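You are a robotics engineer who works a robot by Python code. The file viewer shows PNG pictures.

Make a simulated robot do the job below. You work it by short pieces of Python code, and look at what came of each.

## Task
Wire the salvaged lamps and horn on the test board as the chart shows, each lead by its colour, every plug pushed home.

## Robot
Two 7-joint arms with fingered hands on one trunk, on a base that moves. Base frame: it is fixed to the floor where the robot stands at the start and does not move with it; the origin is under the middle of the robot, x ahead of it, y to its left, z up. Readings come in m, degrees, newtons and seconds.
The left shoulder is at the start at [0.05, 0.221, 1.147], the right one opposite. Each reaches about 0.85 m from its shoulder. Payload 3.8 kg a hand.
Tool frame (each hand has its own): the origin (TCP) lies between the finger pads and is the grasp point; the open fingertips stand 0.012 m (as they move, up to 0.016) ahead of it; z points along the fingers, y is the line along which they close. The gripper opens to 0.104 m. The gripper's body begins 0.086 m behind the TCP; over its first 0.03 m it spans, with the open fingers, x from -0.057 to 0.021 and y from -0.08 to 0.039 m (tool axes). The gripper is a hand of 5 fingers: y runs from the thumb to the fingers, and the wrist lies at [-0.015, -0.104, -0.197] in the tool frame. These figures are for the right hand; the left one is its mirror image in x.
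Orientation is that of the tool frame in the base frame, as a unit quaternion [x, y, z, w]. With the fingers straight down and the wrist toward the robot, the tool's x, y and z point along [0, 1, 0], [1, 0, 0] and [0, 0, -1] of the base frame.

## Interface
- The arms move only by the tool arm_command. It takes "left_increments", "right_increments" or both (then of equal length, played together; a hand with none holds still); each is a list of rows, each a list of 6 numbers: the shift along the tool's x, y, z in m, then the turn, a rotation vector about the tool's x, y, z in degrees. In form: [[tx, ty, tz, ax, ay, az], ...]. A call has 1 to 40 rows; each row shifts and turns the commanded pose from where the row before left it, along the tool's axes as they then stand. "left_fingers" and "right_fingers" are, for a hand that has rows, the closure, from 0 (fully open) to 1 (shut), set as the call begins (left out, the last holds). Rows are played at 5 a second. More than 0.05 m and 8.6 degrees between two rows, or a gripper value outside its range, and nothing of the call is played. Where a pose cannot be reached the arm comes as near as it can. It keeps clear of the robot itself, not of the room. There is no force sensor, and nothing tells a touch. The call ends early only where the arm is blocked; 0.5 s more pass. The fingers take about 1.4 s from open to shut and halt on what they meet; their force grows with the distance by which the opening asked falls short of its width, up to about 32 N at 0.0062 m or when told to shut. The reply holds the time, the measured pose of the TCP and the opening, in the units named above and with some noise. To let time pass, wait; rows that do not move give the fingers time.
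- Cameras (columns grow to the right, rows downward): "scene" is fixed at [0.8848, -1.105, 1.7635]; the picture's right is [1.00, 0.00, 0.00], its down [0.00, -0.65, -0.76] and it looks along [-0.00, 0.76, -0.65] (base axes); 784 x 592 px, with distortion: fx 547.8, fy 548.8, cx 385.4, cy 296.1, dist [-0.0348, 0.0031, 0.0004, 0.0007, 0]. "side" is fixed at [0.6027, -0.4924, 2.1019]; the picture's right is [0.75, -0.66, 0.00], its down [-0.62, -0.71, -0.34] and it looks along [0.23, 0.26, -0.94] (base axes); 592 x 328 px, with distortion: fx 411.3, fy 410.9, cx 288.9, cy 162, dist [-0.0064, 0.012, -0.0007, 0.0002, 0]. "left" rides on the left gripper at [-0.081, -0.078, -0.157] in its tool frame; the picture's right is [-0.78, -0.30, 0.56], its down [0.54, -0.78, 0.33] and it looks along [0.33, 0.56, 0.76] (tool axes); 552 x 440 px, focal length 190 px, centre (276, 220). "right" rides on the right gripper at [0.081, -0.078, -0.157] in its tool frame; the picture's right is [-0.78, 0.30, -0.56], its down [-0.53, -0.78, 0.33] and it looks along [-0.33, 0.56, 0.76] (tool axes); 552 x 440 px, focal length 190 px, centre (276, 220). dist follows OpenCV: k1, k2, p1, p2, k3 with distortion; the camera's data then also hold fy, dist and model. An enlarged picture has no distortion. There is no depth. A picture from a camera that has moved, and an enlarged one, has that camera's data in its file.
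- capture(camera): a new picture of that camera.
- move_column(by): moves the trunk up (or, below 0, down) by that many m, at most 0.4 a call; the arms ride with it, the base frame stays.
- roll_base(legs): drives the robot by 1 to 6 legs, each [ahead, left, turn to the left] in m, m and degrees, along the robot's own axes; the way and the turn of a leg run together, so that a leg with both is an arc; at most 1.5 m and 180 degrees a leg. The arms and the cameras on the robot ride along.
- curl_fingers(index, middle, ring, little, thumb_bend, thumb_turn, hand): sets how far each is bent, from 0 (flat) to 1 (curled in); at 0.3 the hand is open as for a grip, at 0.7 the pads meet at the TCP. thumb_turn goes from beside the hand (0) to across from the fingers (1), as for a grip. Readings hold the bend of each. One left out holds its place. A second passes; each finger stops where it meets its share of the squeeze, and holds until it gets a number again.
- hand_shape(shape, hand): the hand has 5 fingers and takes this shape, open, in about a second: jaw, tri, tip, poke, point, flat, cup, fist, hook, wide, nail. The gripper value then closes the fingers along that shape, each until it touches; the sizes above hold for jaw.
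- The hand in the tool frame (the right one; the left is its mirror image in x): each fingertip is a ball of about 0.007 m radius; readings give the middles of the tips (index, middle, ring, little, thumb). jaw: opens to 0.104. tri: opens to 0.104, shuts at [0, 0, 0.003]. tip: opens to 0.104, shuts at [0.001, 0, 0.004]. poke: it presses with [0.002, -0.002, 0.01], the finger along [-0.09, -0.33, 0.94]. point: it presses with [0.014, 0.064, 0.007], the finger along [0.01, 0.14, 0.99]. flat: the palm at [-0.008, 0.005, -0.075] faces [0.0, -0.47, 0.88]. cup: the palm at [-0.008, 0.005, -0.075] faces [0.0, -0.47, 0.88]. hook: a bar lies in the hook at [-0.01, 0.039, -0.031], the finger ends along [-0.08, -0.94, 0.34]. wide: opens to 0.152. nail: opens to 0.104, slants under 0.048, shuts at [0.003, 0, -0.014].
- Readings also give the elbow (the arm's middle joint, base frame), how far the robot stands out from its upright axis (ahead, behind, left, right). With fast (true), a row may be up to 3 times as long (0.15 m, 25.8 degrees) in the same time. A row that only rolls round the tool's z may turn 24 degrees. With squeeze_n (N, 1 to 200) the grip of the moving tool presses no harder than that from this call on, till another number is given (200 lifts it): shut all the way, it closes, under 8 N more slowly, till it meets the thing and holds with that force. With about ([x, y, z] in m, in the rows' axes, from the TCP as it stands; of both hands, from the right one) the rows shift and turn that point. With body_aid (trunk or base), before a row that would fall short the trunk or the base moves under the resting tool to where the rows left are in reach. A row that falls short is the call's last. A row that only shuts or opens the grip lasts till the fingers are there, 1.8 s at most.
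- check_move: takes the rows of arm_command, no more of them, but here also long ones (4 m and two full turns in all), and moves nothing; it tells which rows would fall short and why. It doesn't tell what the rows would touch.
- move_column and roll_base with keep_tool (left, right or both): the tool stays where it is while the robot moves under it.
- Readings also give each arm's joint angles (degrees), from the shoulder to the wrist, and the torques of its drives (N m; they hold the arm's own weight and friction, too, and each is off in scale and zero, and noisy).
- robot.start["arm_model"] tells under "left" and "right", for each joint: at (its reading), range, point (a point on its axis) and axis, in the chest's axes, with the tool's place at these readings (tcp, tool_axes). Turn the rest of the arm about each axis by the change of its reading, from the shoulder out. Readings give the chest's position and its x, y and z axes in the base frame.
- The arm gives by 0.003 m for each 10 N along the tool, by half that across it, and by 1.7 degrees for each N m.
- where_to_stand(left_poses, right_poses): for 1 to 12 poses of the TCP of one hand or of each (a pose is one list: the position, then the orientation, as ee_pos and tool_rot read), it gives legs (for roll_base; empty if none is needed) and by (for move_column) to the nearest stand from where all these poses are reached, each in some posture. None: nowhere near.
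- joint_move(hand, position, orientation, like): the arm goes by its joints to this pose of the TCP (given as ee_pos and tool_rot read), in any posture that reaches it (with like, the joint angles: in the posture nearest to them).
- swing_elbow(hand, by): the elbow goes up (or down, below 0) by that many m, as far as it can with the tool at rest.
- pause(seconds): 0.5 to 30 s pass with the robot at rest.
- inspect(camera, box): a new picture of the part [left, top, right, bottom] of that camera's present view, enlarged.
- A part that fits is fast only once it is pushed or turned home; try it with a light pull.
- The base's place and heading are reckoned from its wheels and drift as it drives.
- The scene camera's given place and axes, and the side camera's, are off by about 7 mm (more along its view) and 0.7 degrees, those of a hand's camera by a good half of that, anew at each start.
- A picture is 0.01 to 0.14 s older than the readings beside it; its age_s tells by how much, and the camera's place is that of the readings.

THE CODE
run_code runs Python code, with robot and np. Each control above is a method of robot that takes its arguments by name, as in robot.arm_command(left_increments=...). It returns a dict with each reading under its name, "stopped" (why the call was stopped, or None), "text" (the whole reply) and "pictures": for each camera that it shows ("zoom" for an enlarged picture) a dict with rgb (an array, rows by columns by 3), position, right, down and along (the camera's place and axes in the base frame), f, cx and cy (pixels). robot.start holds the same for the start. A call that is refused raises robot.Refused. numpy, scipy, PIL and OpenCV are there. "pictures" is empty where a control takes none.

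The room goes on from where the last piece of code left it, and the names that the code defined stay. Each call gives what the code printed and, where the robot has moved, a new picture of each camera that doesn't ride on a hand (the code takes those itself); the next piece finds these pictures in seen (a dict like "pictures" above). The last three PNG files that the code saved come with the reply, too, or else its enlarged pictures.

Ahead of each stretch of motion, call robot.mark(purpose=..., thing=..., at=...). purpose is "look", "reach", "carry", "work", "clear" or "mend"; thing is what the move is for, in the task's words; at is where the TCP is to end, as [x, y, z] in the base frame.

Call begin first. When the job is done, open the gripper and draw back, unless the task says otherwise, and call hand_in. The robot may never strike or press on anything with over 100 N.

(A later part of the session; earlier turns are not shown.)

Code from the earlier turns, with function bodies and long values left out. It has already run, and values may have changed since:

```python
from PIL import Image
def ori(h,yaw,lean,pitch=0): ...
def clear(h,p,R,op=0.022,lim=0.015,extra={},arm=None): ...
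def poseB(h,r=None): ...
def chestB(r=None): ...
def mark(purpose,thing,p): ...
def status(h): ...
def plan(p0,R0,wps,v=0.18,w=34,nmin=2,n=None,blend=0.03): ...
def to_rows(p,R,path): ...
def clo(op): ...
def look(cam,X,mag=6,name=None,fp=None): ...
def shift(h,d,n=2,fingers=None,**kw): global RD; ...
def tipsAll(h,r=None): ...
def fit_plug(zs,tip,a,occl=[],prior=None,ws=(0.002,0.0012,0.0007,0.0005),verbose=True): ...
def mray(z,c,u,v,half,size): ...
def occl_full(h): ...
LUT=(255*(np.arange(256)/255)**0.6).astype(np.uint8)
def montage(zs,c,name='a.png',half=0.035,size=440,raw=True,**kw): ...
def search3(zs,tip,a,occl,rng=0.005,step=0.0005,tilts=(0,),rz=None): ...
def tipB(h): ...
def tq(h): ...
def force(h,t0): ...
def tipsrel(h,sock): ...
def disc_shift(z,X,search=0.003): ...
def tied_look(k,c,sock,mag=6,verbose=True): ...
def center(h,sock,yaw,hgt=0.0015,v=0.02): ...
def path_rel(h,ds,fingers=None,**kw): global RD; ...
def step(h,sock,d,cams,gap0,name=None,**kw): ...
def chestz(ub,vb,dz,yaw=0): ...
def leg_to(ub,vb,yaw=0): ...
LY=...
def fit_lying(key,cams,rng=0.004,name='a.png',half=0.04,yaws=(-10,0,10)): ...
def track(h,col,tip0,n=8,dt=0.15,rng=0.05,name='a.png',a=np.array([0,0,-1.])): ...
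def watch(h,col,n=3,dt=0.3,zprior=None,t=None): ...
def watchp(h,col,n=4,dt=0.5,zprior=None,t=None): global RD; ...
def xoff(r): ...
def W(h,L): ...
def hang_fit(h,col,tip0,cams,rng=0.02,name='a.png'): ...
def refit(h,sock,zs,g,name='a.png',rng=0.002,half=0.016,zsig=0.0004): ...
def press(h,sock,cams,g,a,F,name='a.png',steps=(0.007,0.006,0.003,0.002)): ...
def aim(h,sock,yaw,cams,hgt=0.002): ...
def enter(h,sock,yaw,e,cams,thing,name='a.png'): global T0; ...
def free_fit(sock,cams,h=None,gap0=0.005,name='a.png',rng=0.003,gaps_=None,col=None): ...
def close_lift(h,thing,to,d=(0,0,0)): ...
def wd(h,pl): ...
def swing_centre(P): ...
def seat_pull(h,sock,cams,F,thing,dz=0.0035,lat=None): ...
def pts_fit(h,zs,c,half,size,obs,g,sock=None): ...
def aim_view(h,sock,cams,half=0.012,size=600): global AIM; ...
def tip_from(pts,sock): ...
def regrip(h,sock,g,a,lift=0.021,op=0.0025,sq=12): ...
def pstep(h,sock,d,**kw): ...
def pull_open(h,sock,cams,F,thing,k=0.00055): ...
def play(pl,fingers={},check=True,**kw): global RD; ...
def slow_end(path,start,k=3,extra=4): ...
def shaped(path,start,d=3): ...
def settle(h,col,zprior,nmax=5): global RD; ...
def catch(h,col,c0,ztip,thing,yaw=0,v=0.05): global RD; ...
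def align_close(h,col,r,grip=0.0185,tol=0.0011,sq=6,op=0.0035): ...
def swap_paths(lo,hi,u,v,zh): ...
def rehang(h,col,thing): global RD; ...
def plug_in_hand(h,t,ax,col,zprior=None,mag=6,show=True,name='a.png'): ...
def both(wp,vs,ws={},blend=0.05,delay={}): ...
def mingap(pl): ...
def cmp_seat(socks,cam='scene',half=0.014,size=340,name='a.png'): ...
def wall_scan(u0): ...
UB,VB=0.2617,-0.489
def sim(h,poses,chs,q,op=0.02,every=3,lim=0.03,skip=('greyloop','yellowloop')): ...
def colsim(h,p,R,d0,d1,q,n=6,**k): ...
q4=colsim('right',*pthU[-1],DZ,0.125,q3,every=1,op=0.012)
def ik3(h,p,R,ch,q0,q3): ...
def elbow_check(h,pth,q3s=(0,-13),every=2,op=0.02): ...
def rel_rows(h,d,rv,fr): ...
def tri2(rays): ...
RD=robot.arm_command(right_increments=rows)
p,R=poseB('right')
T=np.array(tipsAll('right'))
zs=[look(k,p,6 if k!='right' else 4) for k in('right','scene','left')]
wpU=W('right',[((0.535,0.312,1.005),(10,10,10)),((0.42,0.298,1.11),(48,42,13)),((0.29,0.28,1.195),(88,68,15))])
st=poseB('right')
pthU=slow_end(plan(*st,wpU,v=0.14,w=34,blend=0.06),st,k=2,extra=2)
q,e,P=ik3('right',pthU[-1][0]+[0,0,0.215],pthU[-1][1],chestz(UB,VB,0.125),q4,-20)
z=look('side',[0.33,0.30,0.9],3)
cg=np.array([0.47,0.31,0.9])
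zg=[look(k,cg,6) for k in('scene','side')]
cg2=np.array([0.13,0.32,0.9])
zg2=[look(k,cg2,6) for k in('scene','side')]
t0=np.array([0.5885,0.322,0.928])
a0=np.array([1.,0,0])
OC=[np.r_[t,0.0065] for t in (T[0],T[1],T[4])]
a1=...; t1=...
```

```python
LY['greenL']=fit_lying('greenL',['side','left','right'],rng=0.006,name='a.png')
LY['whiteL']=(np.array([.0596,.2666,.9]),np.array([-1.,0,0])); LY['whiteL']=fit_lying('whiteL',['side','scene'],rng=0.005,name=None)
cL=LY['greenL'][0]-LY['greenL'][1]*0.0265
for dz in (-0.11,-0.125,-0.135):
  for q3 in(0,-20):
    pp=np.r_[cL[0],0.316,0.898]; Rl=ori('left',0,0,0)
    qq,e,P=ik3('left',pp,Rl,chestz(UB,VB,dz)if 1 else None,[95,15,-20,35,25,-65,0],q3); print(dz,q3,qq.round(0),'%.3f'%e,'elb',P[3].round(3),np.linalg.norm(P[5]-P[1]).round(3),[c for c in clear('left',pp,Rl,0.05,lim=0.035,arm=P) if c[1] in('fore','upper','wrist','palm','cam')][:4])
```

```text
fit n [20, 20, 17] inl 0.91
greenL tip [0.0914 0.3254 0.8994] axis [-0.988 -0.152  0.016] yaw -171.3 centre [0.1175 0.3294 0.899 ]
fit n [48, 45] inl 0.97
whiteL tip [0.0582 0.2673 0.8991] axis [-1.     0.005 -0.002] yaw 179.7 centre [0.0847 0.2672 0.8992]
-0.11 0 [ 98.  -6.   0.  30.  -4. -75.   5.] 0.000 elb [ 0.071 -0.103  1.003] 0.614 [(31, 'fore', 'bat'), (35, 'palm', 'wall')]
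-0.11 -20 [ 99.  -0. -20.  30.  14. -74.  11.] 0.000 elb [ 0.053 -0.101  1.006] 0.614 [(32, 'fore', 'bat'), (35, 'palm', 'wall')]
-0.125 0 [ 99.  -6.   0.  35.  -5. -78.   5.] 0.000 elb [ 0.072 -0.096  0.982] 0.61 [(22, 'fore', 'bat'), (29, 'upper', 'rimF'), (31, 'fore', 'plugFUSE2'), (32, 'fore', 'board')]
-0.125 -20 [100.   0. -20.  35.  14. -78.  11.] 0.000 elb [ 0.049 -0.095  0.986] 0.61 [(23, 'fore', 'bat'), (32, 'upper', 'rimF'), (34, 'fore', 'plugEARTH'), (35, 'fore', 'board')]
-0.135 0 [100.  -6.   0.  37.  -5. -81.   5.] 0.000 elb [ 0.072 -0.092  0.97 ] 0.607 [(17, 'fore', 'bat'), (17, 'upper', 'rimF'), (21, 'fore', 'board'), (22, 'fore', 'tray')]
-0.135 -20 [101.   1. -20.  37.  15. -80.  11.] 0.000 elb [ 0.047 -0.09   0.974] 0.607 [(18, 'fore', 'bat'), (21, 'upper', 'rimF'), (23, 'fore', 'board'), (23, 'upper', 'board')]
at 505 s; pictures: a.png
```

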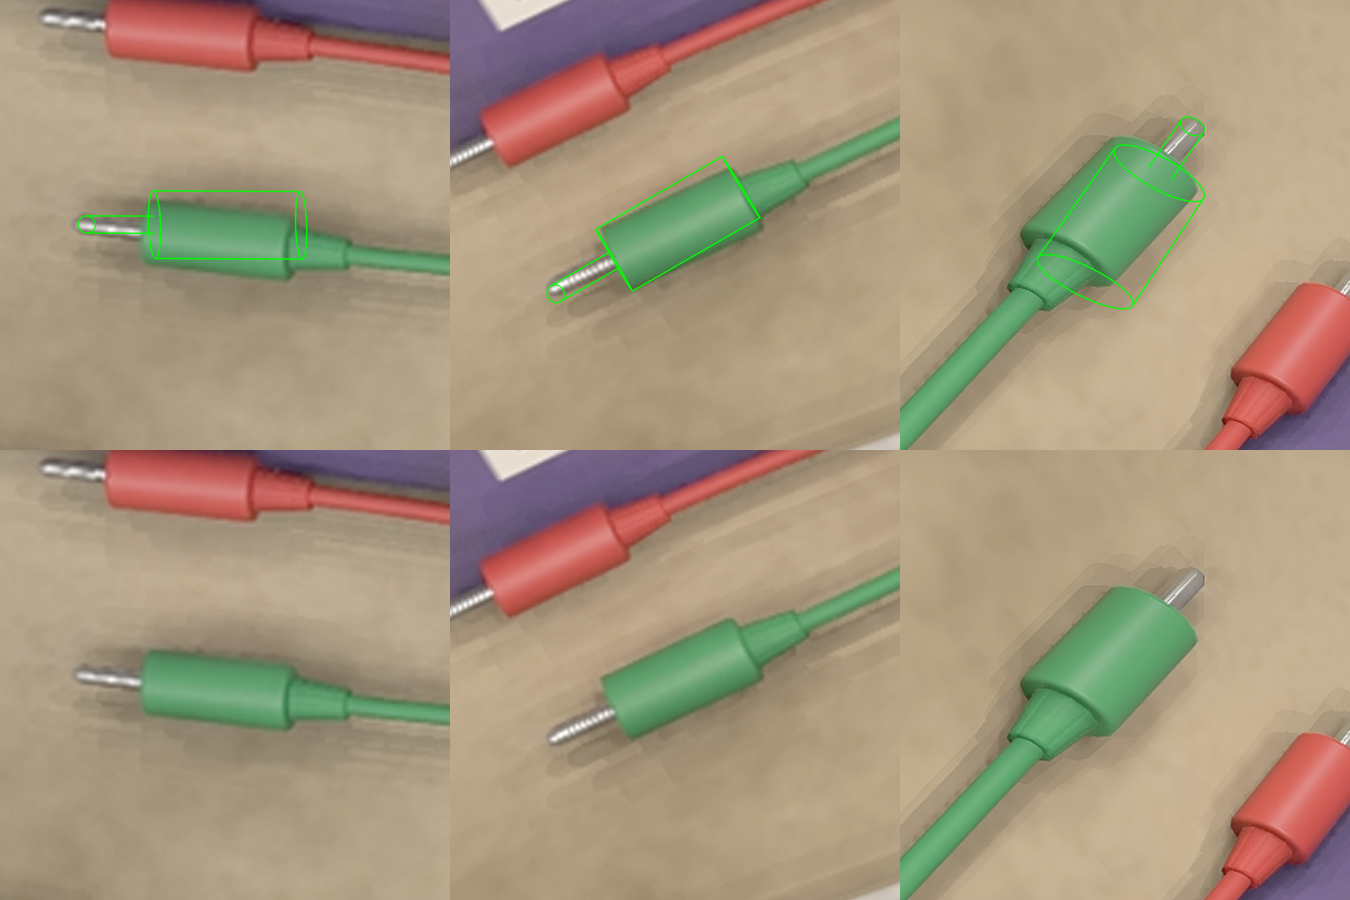

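```python
LY['greenL']=(np.array([0.0895,0.3265,0.899]),np.array([-1.,-0.03,0])); LY['greenL']=fit_lying('greenL',['side','left'],rng=0.003,name='a.png',yaws=(-4,0,4))
cL=LY['greenL'][0]-LY['greenL'][1]*0.0265
mark('mend','green lead: take it by its other plug',np.r_[cL[0],0.311,0.9])
RD=robot.hand_shape(shape='nail',hand='left'); print(RD['left_fingertips'],RD['left_opening'])
```

```text
fit n [19, 38] inl 0.94
greenL tip [0.0916 0.3255 0.9005] axis [-1.    -0.022 -0.008] yaw -178.7 centre [0.1181 0.326  0.9007]
[[0.0, 0.0578, 0.0021], [0.009, -0.0031, -0.0433], [0.0243, -0.0069, -0.0549], [0.0363, -0.0072, -0.0619], [0.0003, -0.0581, 0.0021]] 0.1036
at 506 s; pictures: scene, side, a.png
```

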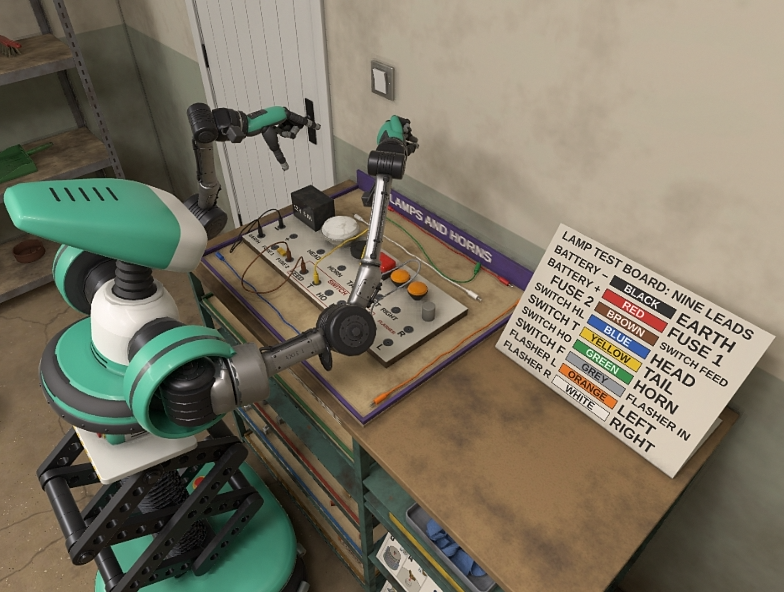

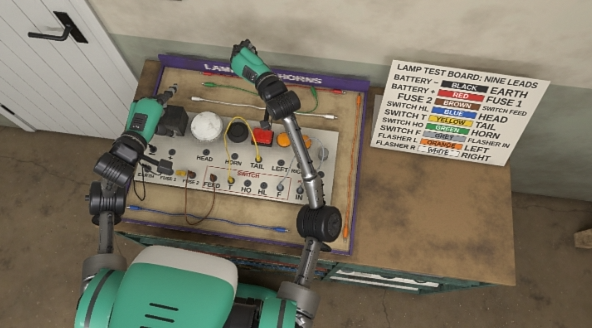

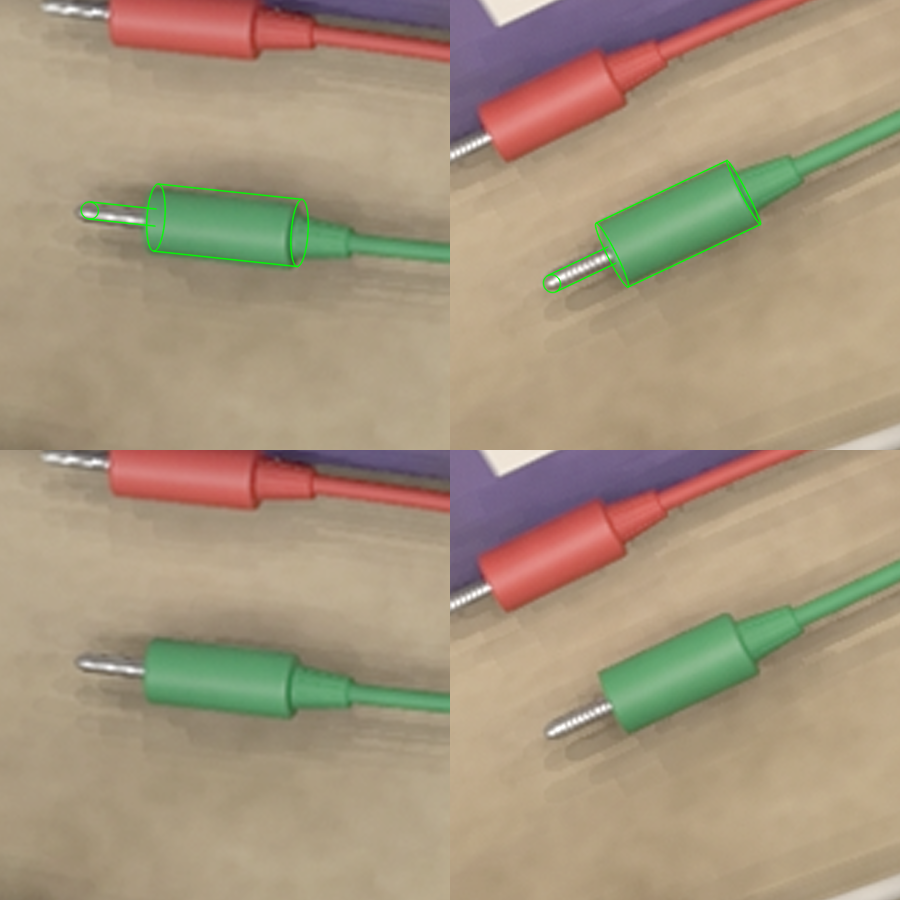

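```python
Rn=ori('left',1,0,1.5); hov=np.array([0.1172,0.314,0.925])
wp={'left':[(np.array([0.127,0.215,1.125]),ori('left',0,-4,18)),(np.array([0.118,0.302,0.995]),ori('left',1,0,5)),(hov,Rn)],
    'right':[(np.array([0.38,0.22,1.205]),ori('right',45,30,18)),(np.array([0.45,0.15,1.20]),ori('right',0,-8,22))]}
pl=both(wp,{'left':0.12,'right':0.10},ws={'left':25,'right':38},blend=0.05); pl['left']=slow_end(plan(*poseB('left'),wp['left'],v=0.12,w=25,blend=0.05),poseB('left'),k=2,extra=2)
n=max(len(v) for v in pl.values()); pl={h:v+[v[-1]]*(n-len(v)) for h,v in pl.items()}; print(n); mingap(pl)
elbow_check('left',pl['left'],q3s=(-5,-20),every=3,op=0.04); elbow_check('right',pl['right'],q3s=(-15,),every=3,op=0.04)
print([clear('left',*x,0.04,lim=0.02) for x in pl['left'][-6:]])
print(robot.check_move(**{h+'_increments':to_rows(*poseB(h),pl[h]) for h in pl})['text'][:60])
```

```text
21
min gap 0.099 dist [0.25, 0.24, 0.23, 0.25, 0.29, 0.33, 0.39, 0.42, 0.45, 0.46, 0.46]
-5 [(np.float64(0.972), 24, 0.383), (np.float64(0.971), 23, 0.426), (np.float64(0.986), 37, 0.488), (np.float64(0.995), 47, 0.535), (np.float64(1.008), 58, 0.576), (np.float64(1.024), 71, 0.605), (np.float64(1.025), 56, 0.612), (np.float64(1.025), 55, 0.613)]
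-20 [(np.float64(1.002), 46, 0.383), (np.float64(0.995), 41, 0.426), (np.float64(1.002), 53, 0.488), (np.float64(1.007), 57, 0.535), (np.float64(1.015), 64, 0.576), (np.float64(1.028), 71, 0.605), (np.float64(1.028), 57, 0.612), (np.float64(1.028), 56, 0.613)]
-15 [(np.float64(1.012), 61, 0.547), (np.float64(1.023), 70, 0.535), (np.float64(1.053), 92, 0.539), (np.float64(1.047), 89, 0.517), (np.float64(1.036), 81, 0.489), (np.float64(1.035), 80, 0.483), (np.float64(1.035), 80, 0.483), (np.float64(1.035), 80, 0.483)]
[[], [], [(17, 'mid', 'wall')], [(16, 'mid', 'wall'), (20, 'idx', 'wall')], [(16, 'mid', 'wall'), (19, 'idx', 'wall')], [(15, 'mid', 'wall'), (19, 'idx', 'wall')]]
every row is in reach
left fingertips at the last pose, as n
at 506 s; pictures: scene, side
```

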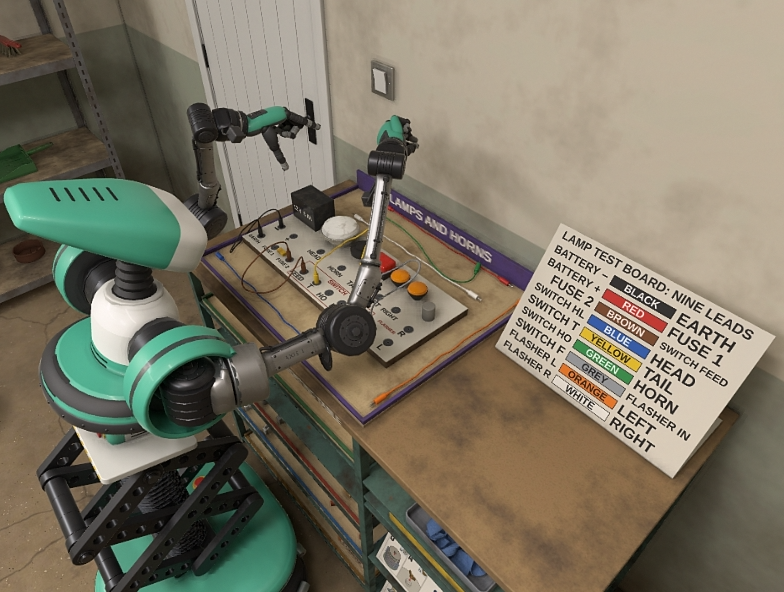

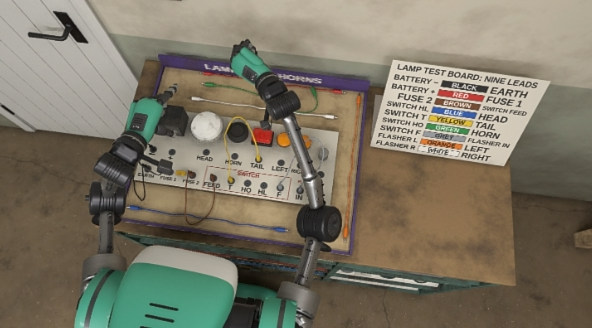

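```python
mark('reach','green lead plug',np.r_[hov[:2],0.9])
print(play(pl,fingers={'left':clo(0.038),'right':clo(0.05)},squeeze_n=5)); status('left'); status('right'); print(RD['left_fingertips'])
T=np.array(tipsAll('left')); print(T[[0,1,4]].round(4))
tipG,aG=fit_lying('greenL',['left'],name=None,rng=0.004,yaws=(-3,0,3))
c=cL+[0,-0.008,0.025]; zs=[look(k,c,6 if k!='left' else 3.5) for k in('left','scene','right')]
montage(zs,c,half=0.055,size=460,plugs=[(tipG,aG)],balls=[T[0],T[4]])
```

```text
True
left p [0.1176 0.3135 0.9261] q [98.2, 3.6, -32.7, 32.4, 24.8, -72.3, 15.4] elb [ 0.042 -0.108  1.032] op 0.0382 tips [-0.0017, 0.0268, -0.0138] [-0.001, -0.0265, -0.0149] stop None
right p [0.4507 0.1495 1.1997] q [99.3, 22.7, -20.9, 89.4, 35.9, -102.2, 25.8] elb [ 0.588 -0.128  1.042] op 0.0502 tips [0.0084, 0.0316, 0.0048] [0.0001, -0.0332, 0.0029] stop None
[[-0.0017, 0.0268, -0.0138], [0.009, -0.0037, -0.0474], [0.0255, -0.0068, -0.0563], [0.0363, -0.0072, -0.0619], [-0.001, -0.0265, -0.0149]]
[[0.119  0.3399 0.9406]
 [0.109  0.3083 0.9734]
 [0.1192 0.2866 0.9402]]
fit n [50] inl 0.91
greenL tip [0.0907 0.3279 0.896 ] axis [-1.    -0.003  0.001] yaw -179.9 centre [0.1172 0.3279 0.896 ]
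at 511 s; pictures: scene, side, a.png
```

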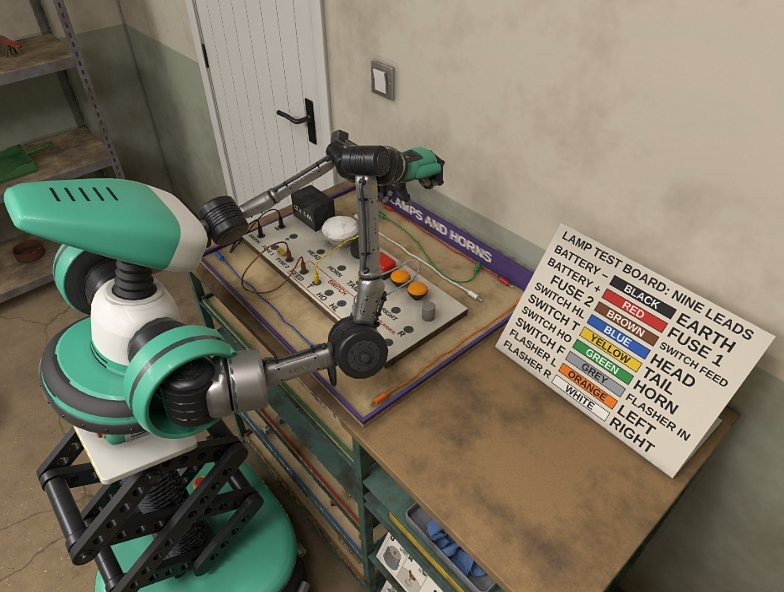

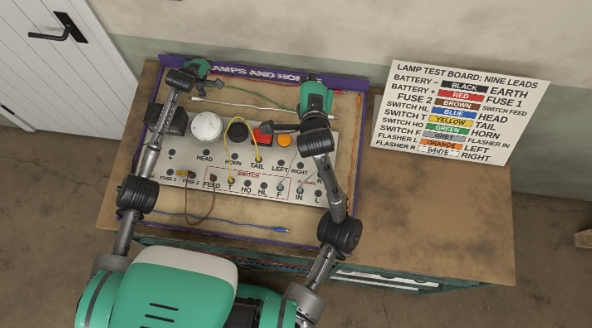

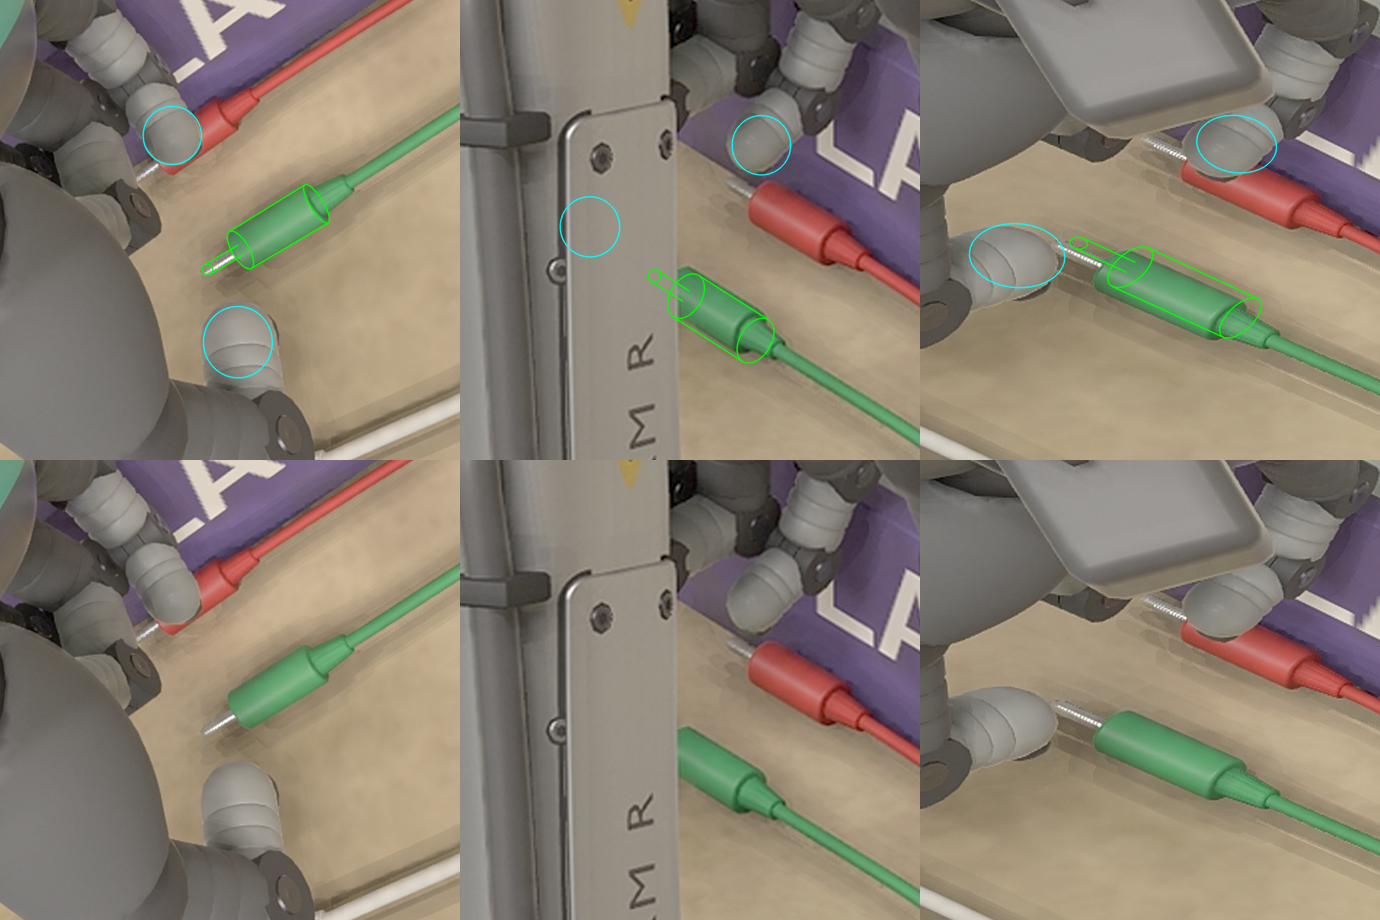

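```python
c=np.array([0.12,0.35,0.96]); zs=[look(k,c,6 if k!='left' else 3.5) for k in('left','scene','right')]
montage(zs,c,half=0.04,size=460,raw=False)
```

```text
at 511 s; pictures: a.png
```

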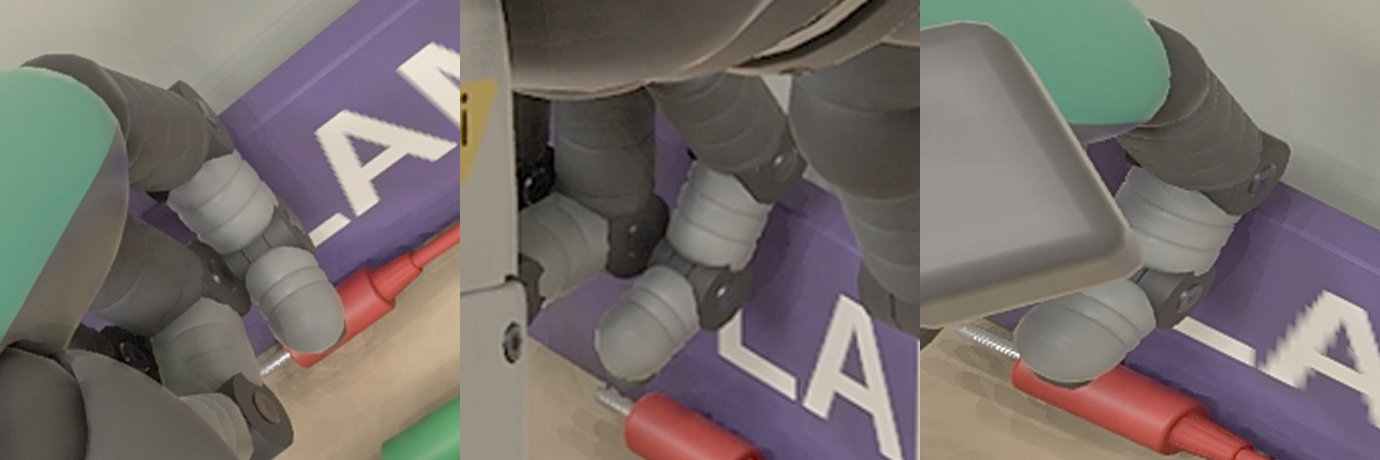

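```python
p,R=poseB('left')
for nm,pts in (('PIP',[(207,109),(322,164),(343,181)]),('DIP',[(293,227),(266,295),(266,296)]),('tip',[(308,315),(172,342),(140,344)]),('midPIP',[(224,272),(180,237),None])):
    for sel in([0,1],[0,1,2]):
        X,e=tri2([mray(zs[i],c,*pts[i],0.04,460) for i in sel if pts[i]]); print(nm,X.round(4),(R.T@(X-p)*1e3).round(1),np.array(e))
```

```text
PIP [0.1306 0.3621 0.9734] [-13.6  49.6 -46.1] [0.3 0.3]
PIP [0.131  0.3607 0.9738] [-13.9  48.3 -46.5] [0.9 0.7 1.4]
DIP [0.1255 0.3533 0.948 ] [ -8.4  40.2 -20.9] [0.2 0.2]
DIP [0.1256 0.3524 0.948 ] [ -8.5  39.4 -20.9] [0.4 0.9 1.3]
tip [0.1207 0.3367 0.9437] [ -3.4  23.6 -17. ] [0.7 0.7]
tip [0.1202 0.3358 0.9433] [ -2.9  22.7 -16.6] [1.9 0.5 2.3]
midPIP [0.1177 0.3409 0.9615] [ -0.3  28.3 -34.7] [0.4 0.4]
midPIP [0.1177 0.3409 0.9615] [ -0.3  28.3 -34.7] [0.4 0.4]
at 511 s; pictures: none, as the robot has not moved
```

```python
pr,Rr=poseB('right'); c=pr+Rr@np.array([0,0.035,-0.035]); zs=[look(k,c,6 if k!='right' else 3) for k in('right','scene','side')]
montage(zs,c,half=0.05,size=460,raw=False); print(RD['right_fingertips'])
```

```text
[[0.0084, 0.0316, 0.0048], [-0.0091, 0.031, 0.0031], [-0.025, -0.0065, -0.0554], [-0.0361, -0.0082, -0.0616], [0.0001, -0.0332, 0.0029]]
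at 511 s; pictures: a.png
```

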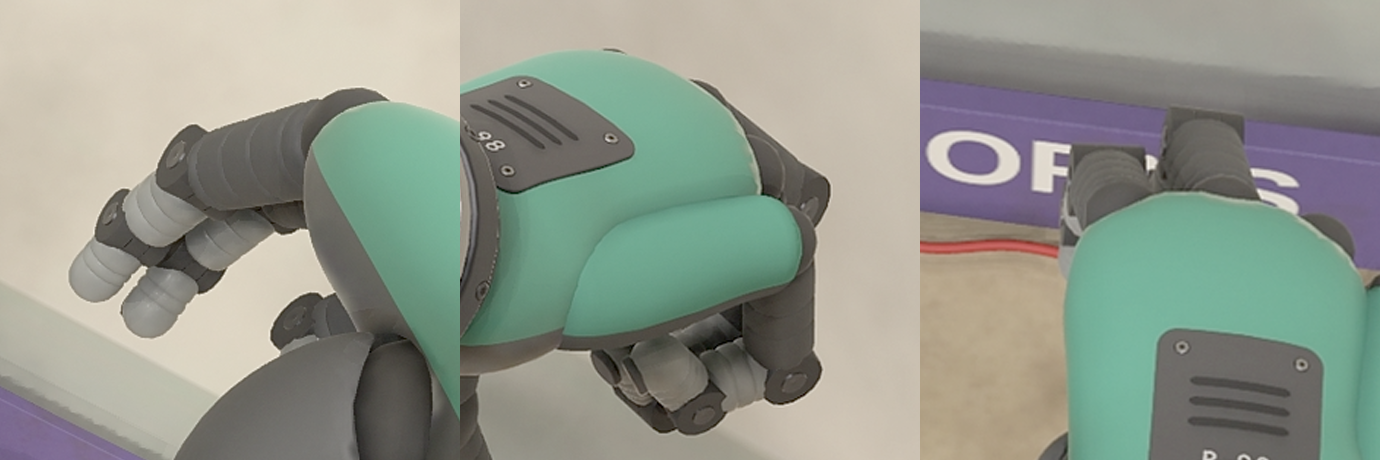

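```python
T0=tq('left')
path_rel('left',[[-0.0005,0.0005,-0.007],[0,0,-0.009],[0,0,-0.009],[0,0,-0.007],[0,0,-0.004],[0,0,-0.0025]]); status('left'); T=np.array(tipsAll('left')); print(T[[0,4]].round(4),force('left',T0).round(1))
c=cL+[0,-0.008,0.012]; zs=[look(k,c,6 if k!='left' else 3.5) for k in('left','scene','right')]
montage(zs,c,half=0.045,size=460,balls=[T[0],T[4]],raw=False)
```

```text
left p [0.1154 0.3132 0.8881] q [93.0, 4.7, -33.0, 35.9, 23.9, -70.3, 16.6] elb [ 0.033 -0.111  1.007] op 0.0382 tips [-0.0017, 0.0268, -0.0138] [-0.001, -0.0265, -0.0149] stop None
[[0.1168 0.3396 0.9026]
 [0.117  0.2863 0.9022]] [-1.1  0.8  0.2]
at 512 s; pictures: scene, side, a.png
```

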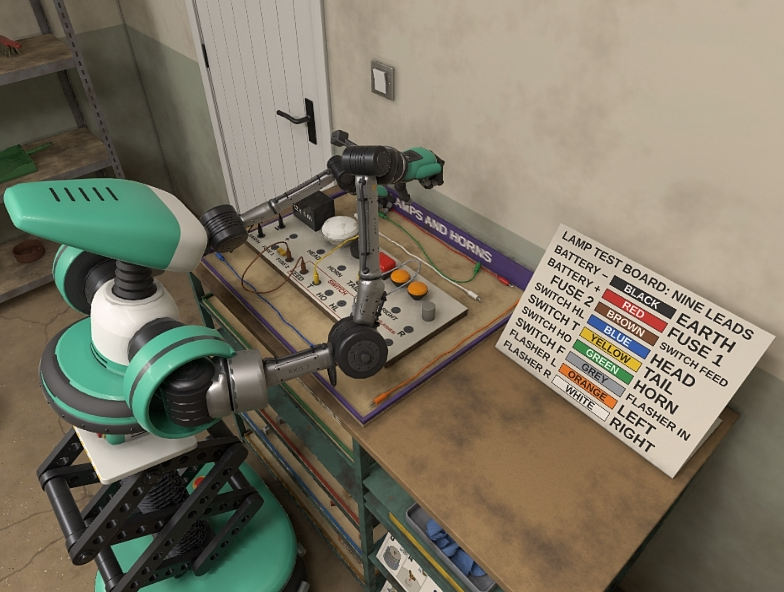

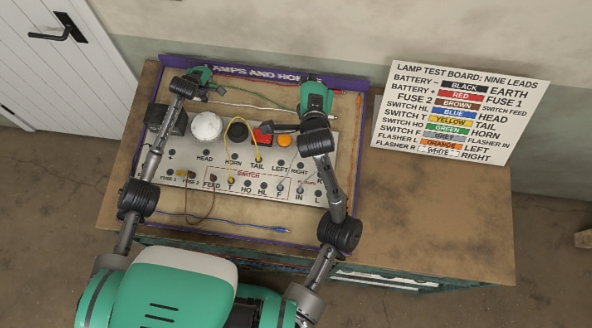

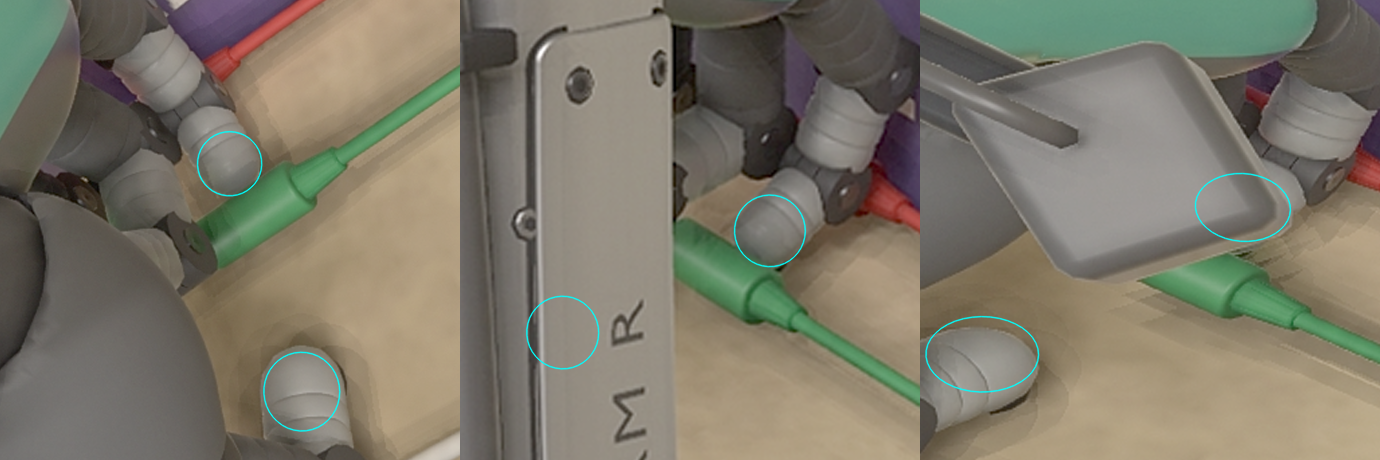

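```python
path_rel('left',[[0.0005,0,-0.0015],[0,0,-0.0012]]); T=np.array(tipsAll('left')); print(T[[0,4]].round(4),force('left',T0).round(1),RD['left_fingertips'])
```

```text
[[0.1178 0.3399 0.9011]
 [0.1181 0.2866 0.9007]] [-1.4 -0.1  3.8] [[-0.0017, 0.0268, -0.0138], [0.009, -0.0037, -0.0474], [0.0255, -0.0068, -0.0563], [0.0363, -0.0072, -0.0619], [-0.001, -0.0265, -0.0149]]
at 513 s; pictures: scene, side
```

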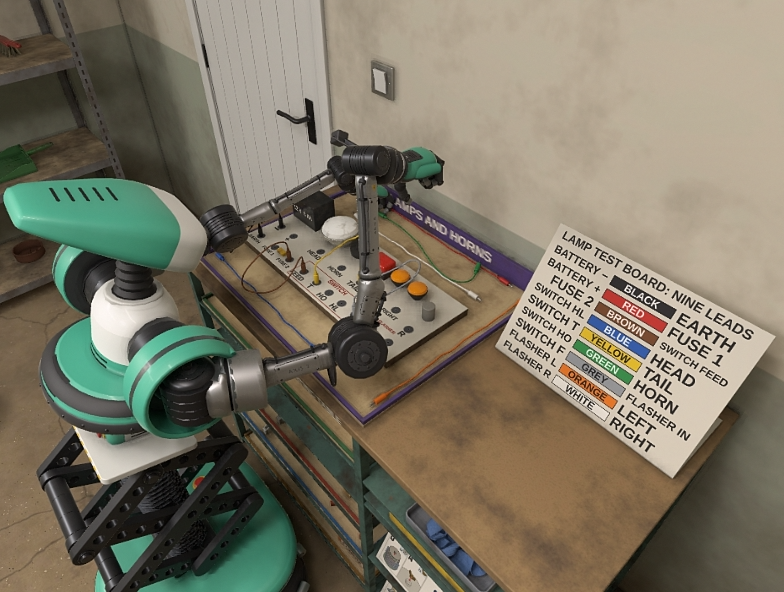

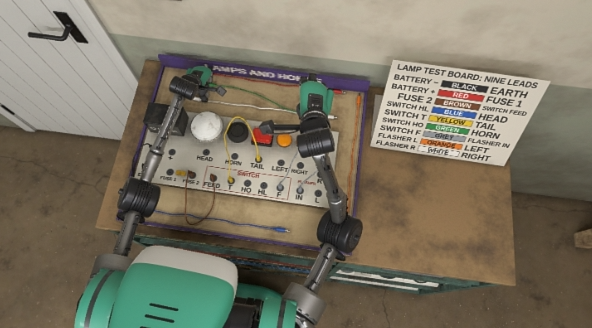

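```python
shift('left',[0,0,0],n=1,fingers=1,squeeze_n=5); status('left'); T=np.array(tipsAll('left')); print(T[[0,4]].round(4),force('left',T0).round(1),RD['left_fingertips'])
c=(T[0]+T[4])/2; zs=[look(k,c,6 if k!='left' else 4) for k in('left','scene','right')]
montage(zs,c,half=0.035,size=460,balls=[T[0],T[4]],raw=False)
```

```text
left p [0.1168 0.3129 0.8867] q [92.7, 4.8, -32.9, 36.2, 23.8, -70.2, 16.7] elb [ 0.035 -0.109  1.006] op 0.0057 tips [-0.0045, 0.0076, -0.0137] [-0.0029, -0.0145, -0.0151] stop None
[[0.1212 0.3202 0.9006]
 [0.1199 0.298  0.9013]] [-0.3 -0.6  4. ] [[-0.0045, 0.0076, -0.0137], [0.0091, -0.0044, -0.0519], [0.0251, -0.0066, -0.0601], [0.0343, -0.0084, -0.0658], [-0.0029, -0.0145, -0.0151]]
at 515 s; pictures: scene, side, a.png
```

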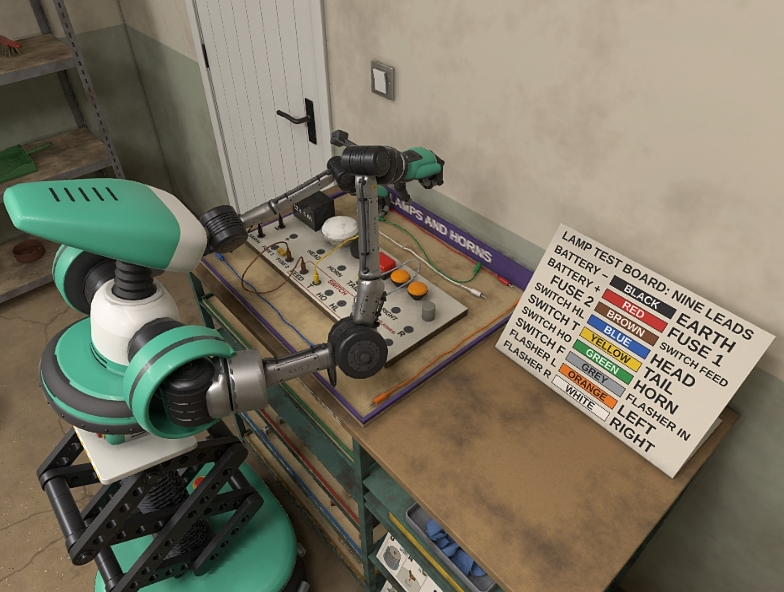

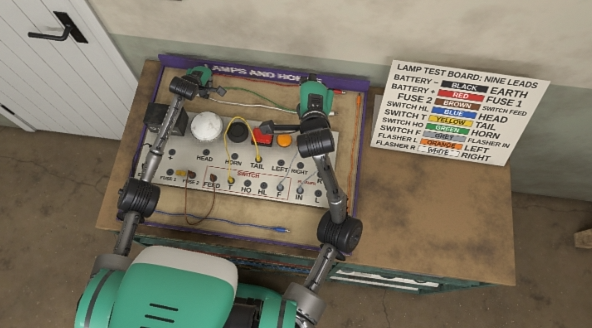

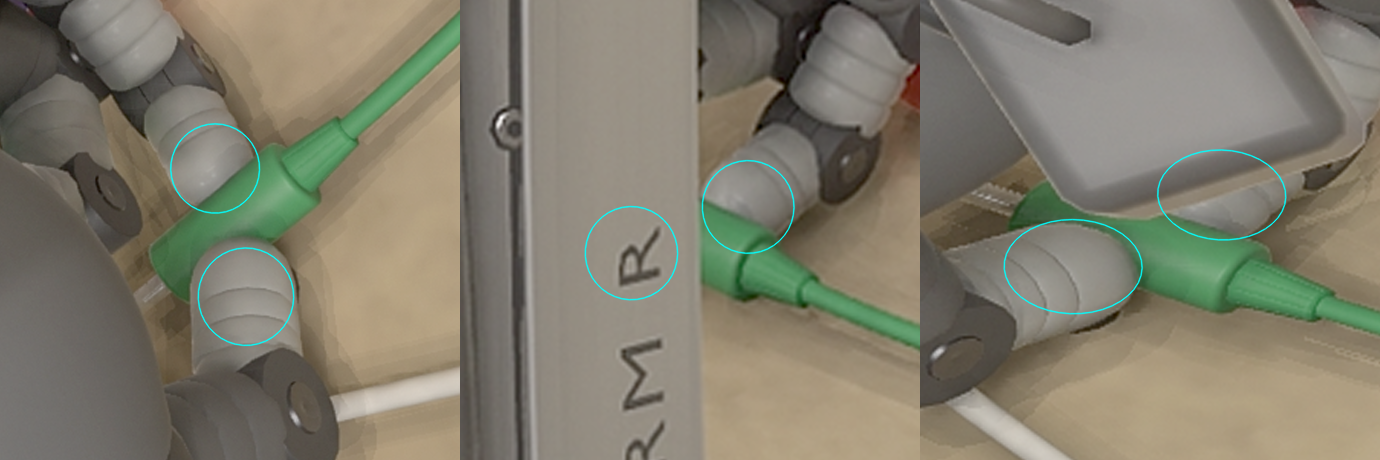

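```python
mark('carry','green lead',np.array([0.30,0.27,1.41]))
path_rel('left',[[0,0,0.006],[0,0,0.008],[0,0,0.008],[0,0,0.01]]); status('left'); T=np.array(tipsAll('left')); print(RD['left_fingertips'])
def held_fit(h,cams,sgn,name='a.png'):
    p,R=poseB(h); T=np.array(tipsAll(h)); c=(T[0]+T[4])/2; zs=[look(k,c,6 if k!=h else 4) for k in cams]
    a0=R@np.array([sgn,0,0.]); OC=[np.r_[o[:3],o[3]-0.001] for o in occl_full(h)] if 0 else [np.r_[t,0.0065] for t in (T[0],T[4])]
    t1,a1,sc=search3(zs,c+a0*0.0265,a0,OC,0.004,tilts=(-12,-6,0,6,12)); t1,a1=fit_plug(zs,t1,a1,occl=OC,ws=(0.0007,0.0005,0.0005))
    print('centre - tips (tool, mm)',(R.T@(t1-a1*0.0265-c)*1e3).round(1),'axis',(R.T@a1).round(2))
    montage(zs,c,name=name,half=0.035,size=460,balls=[T[0],T[4]],plugs=[(t1,a1)])
held_fit('left',['left','scene','right'],1)
```

```text
left p [0.1173 0.3137 0.9168] q [96.6, 4.0, -32.2, 33.7, 24.1, -72.1, 15.6] elb [ 0.037 -0.108  1.024] op 0.0032 tips [-0.0027, 0.0074, -0.0131] [-0.0023, -0.0143, -0.0144] stop None
[[-0.0027, 0.0074, -0.0131], [0.0078, -0.0037, -0.0574], [0.0248, -0.0066, -0.0642], [0.0365, -0.0059, -0.0688], [-0.0023, -0.0143, -0.0144]]
fit n [29, 4, 8] inl 0.98
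centre - tips (tool, mm) [-0.1  2.1  4. ] axis [ 1.   -0.06 -0.02]
at 517 s; pictures: scene, side, a.png
```

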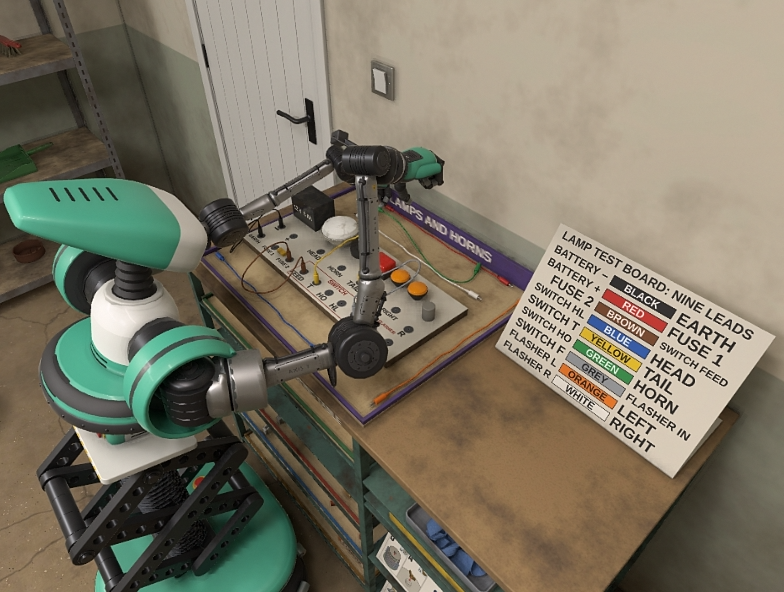

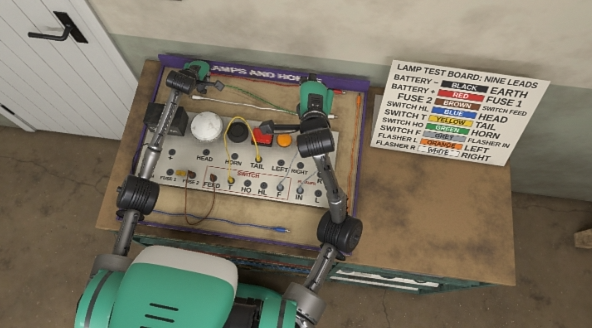

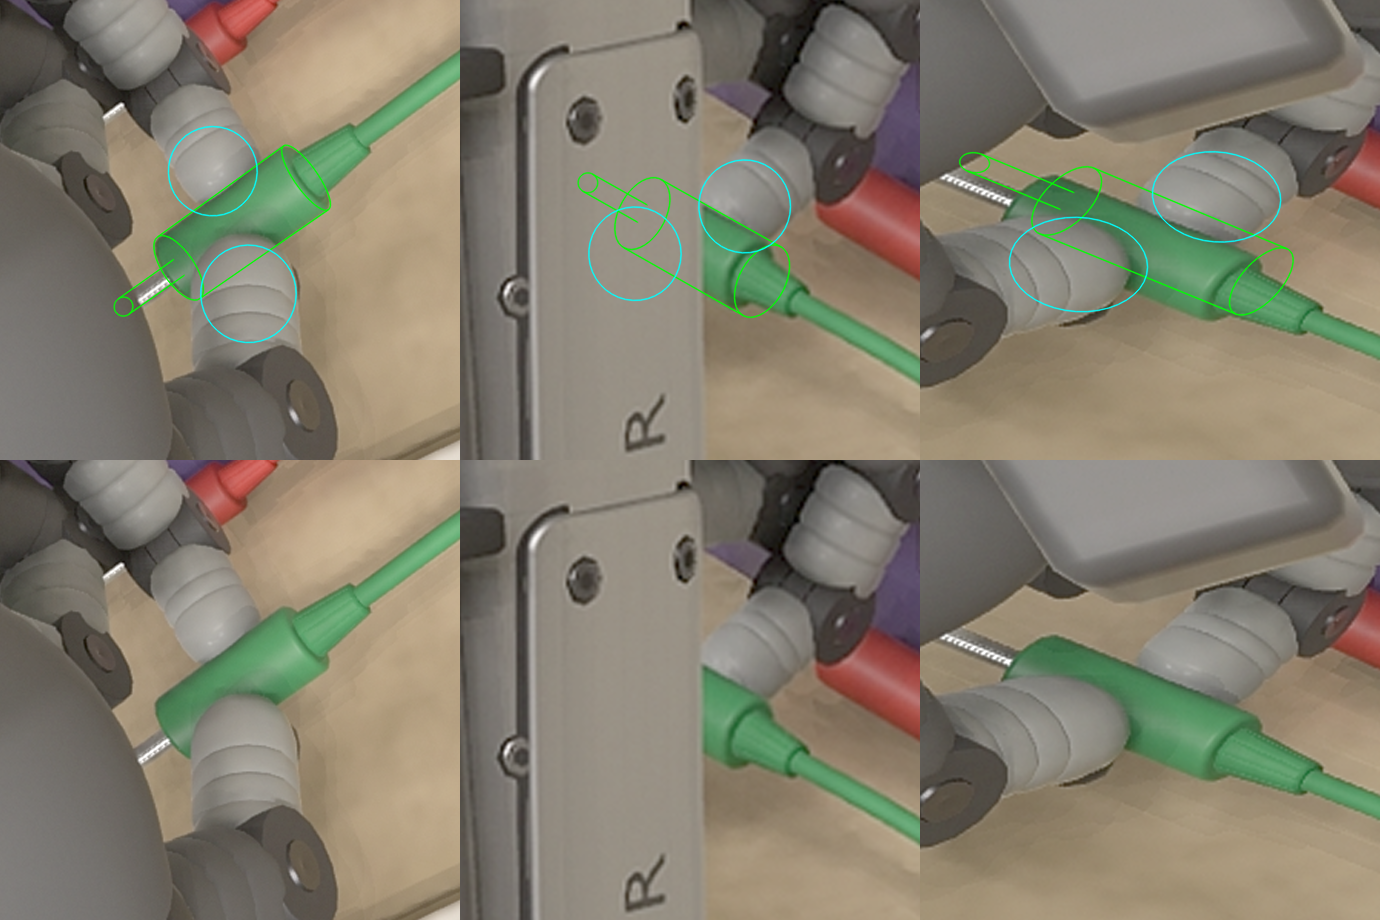

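```python
wpU=W('left',[((0.135,0.305,1.01),(-10,10,9)),((0.215,0.29,1.115),(-48,42,13)),((0.30,0.275,1.20),(-88,68,15))])
st=poseB('left'); pthU=slow_end(plan(*st,wpU,v=0.13,w=32,blend=0.06),st,k=2,extra=2); print(len(pthU)); elbow_check('left',pthU,q3s=(-15,),every=3,op=0.012)
m=mingap({'left':pthU,'right':[poseB('right')]*len(pthU)})
q,e,P=ik3('left',pthU[-1][0]+[0,0,0.215],pthU[-1][1],chestz(UB,VB,0.125),[90,0,-20,40,57,-49,-91],-20); print(q.round(0),e,np.linalg.norm(P[5]-P[1]))
print([clear('left',*x,0.012,lim=0.02) for x in pthU[::2]])
if m>0.04 and e<1e-3:
    ok=play({'left':pthU}); status('left'); print(RD['left_fingertips'])
    p,R=poseB('left'); T=np.array(tipsAll('left')); c=(T[0]+T[4])/2; montage([look('left',c,4)],c,half=0.035,size=460,raw=False)
```

```text
22
-15 [(np.float64(1.018), 50, 0.61), (np.float64(1.02), 68, 0.599), (np.float64(1.02), 68, 0.585), (np.float64(1.018), 67, 0.572), (np.float64(1.016), 65, 0.561), (np.float64(1.01), 60, 0.551), (np.float64(1.017), 66, 0.555), (np.float64(1.019), 67, 0.556), (np.float64(1.019), 67, 0.556)]
min gap 0.110 dist [0.46, 0.44, 0.4, 0.37, 0.34, 0.3, 0.27, 0.24, 0.21, 0.2, 0.2]
[ 94.  -8. -20.  32.  52. -44. -88.] 9.845973674902421e-11 0.6120196850948486
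[[(16, 'mid', 'wall'), (17, 'idxtip', 'tray'), (17, 'thtip', 'tray')], [], [], [], [], [], [], [], [], [], []]
left p [0.2991 0.2752 1.2001] q [101.6, 6.4, -38.2, 63.9, 52.9, -50.2, -61.6] elb [ 0.026 -0.11   1.053] op 0.0035 tips [-0.0027, 0.0074, -0.0131] [-0.0023, -0.0143, -0.0144] stop None
[[-0.0027, 0.0074, -0.0131], [0.0078, -0.0037, -0.0574], [0.0248, -0.0066, -0.0642], [0.0365, -0.0059, -0.0688], [-0.0023, -0.0143, -0.0144]]
at 522 s; pictures: scene, side, a.png
```

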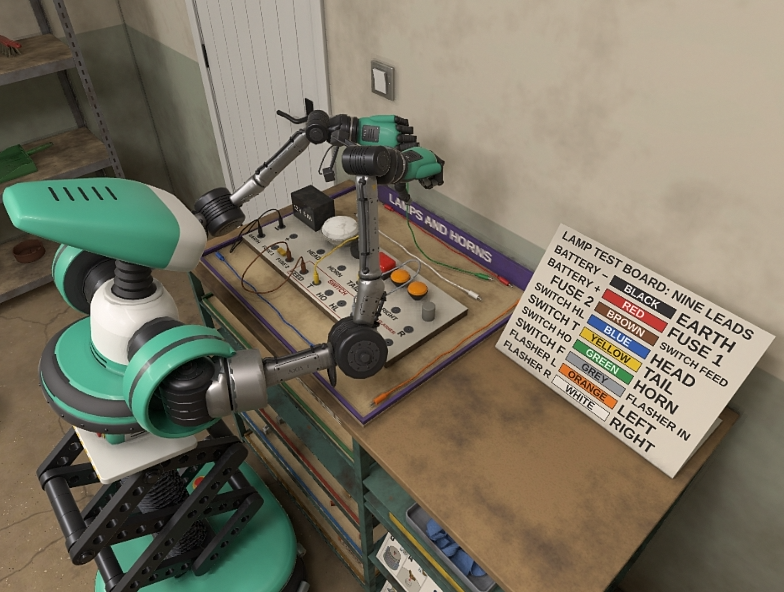

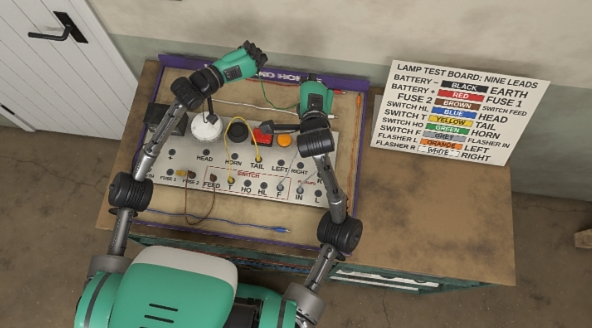

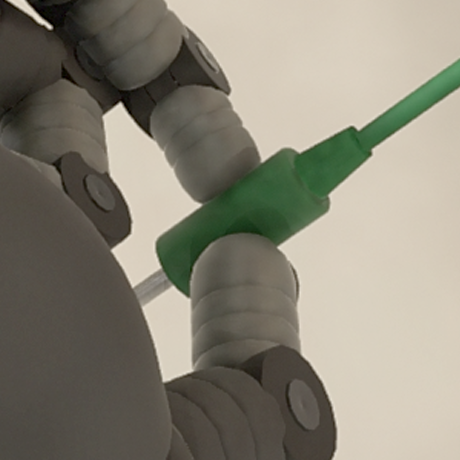

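```python
RD=robot.move_column(by=0.215); print(RD['stopped'],chestB()[0]); status('left'); status('right'); print(RD['left_fingertips'])
```

```text
None [ 0.2631 -0.5074  1.2804]
left p [0.2995 0.278  1.4123] q [95.1, -5.9, -26.2, 32.4, 56.8, -42.8, -86.0] elb [ 0.087 -0.18   1.32 ] op 0.0034 tips [-0.0027, 0.0074, -0.0131] [-0.0023, -0.0143, -0.0144] stop None
right p [0.4508 0.1514 1.4134] q [85.5, 16.3, -18.7, 75.6, 28.6, -92.7, 18.3] elb [ 0.557 -0.184  1.274] op 0.0502 tips [0.0084, 0.0316, 0.0048] [0.0001, -0.0332, 0.0029] stop None
[[-0.0027, 0.0074, -0.0131], [0.0078, -0.0037, -0.0574], [0.0248, -0.0066, -0.0642], [0.0365, -0.0059, -0.0688], [-0.0023, -0.0143, -0.0144]]
at 525 s; pictures: scene, side
```

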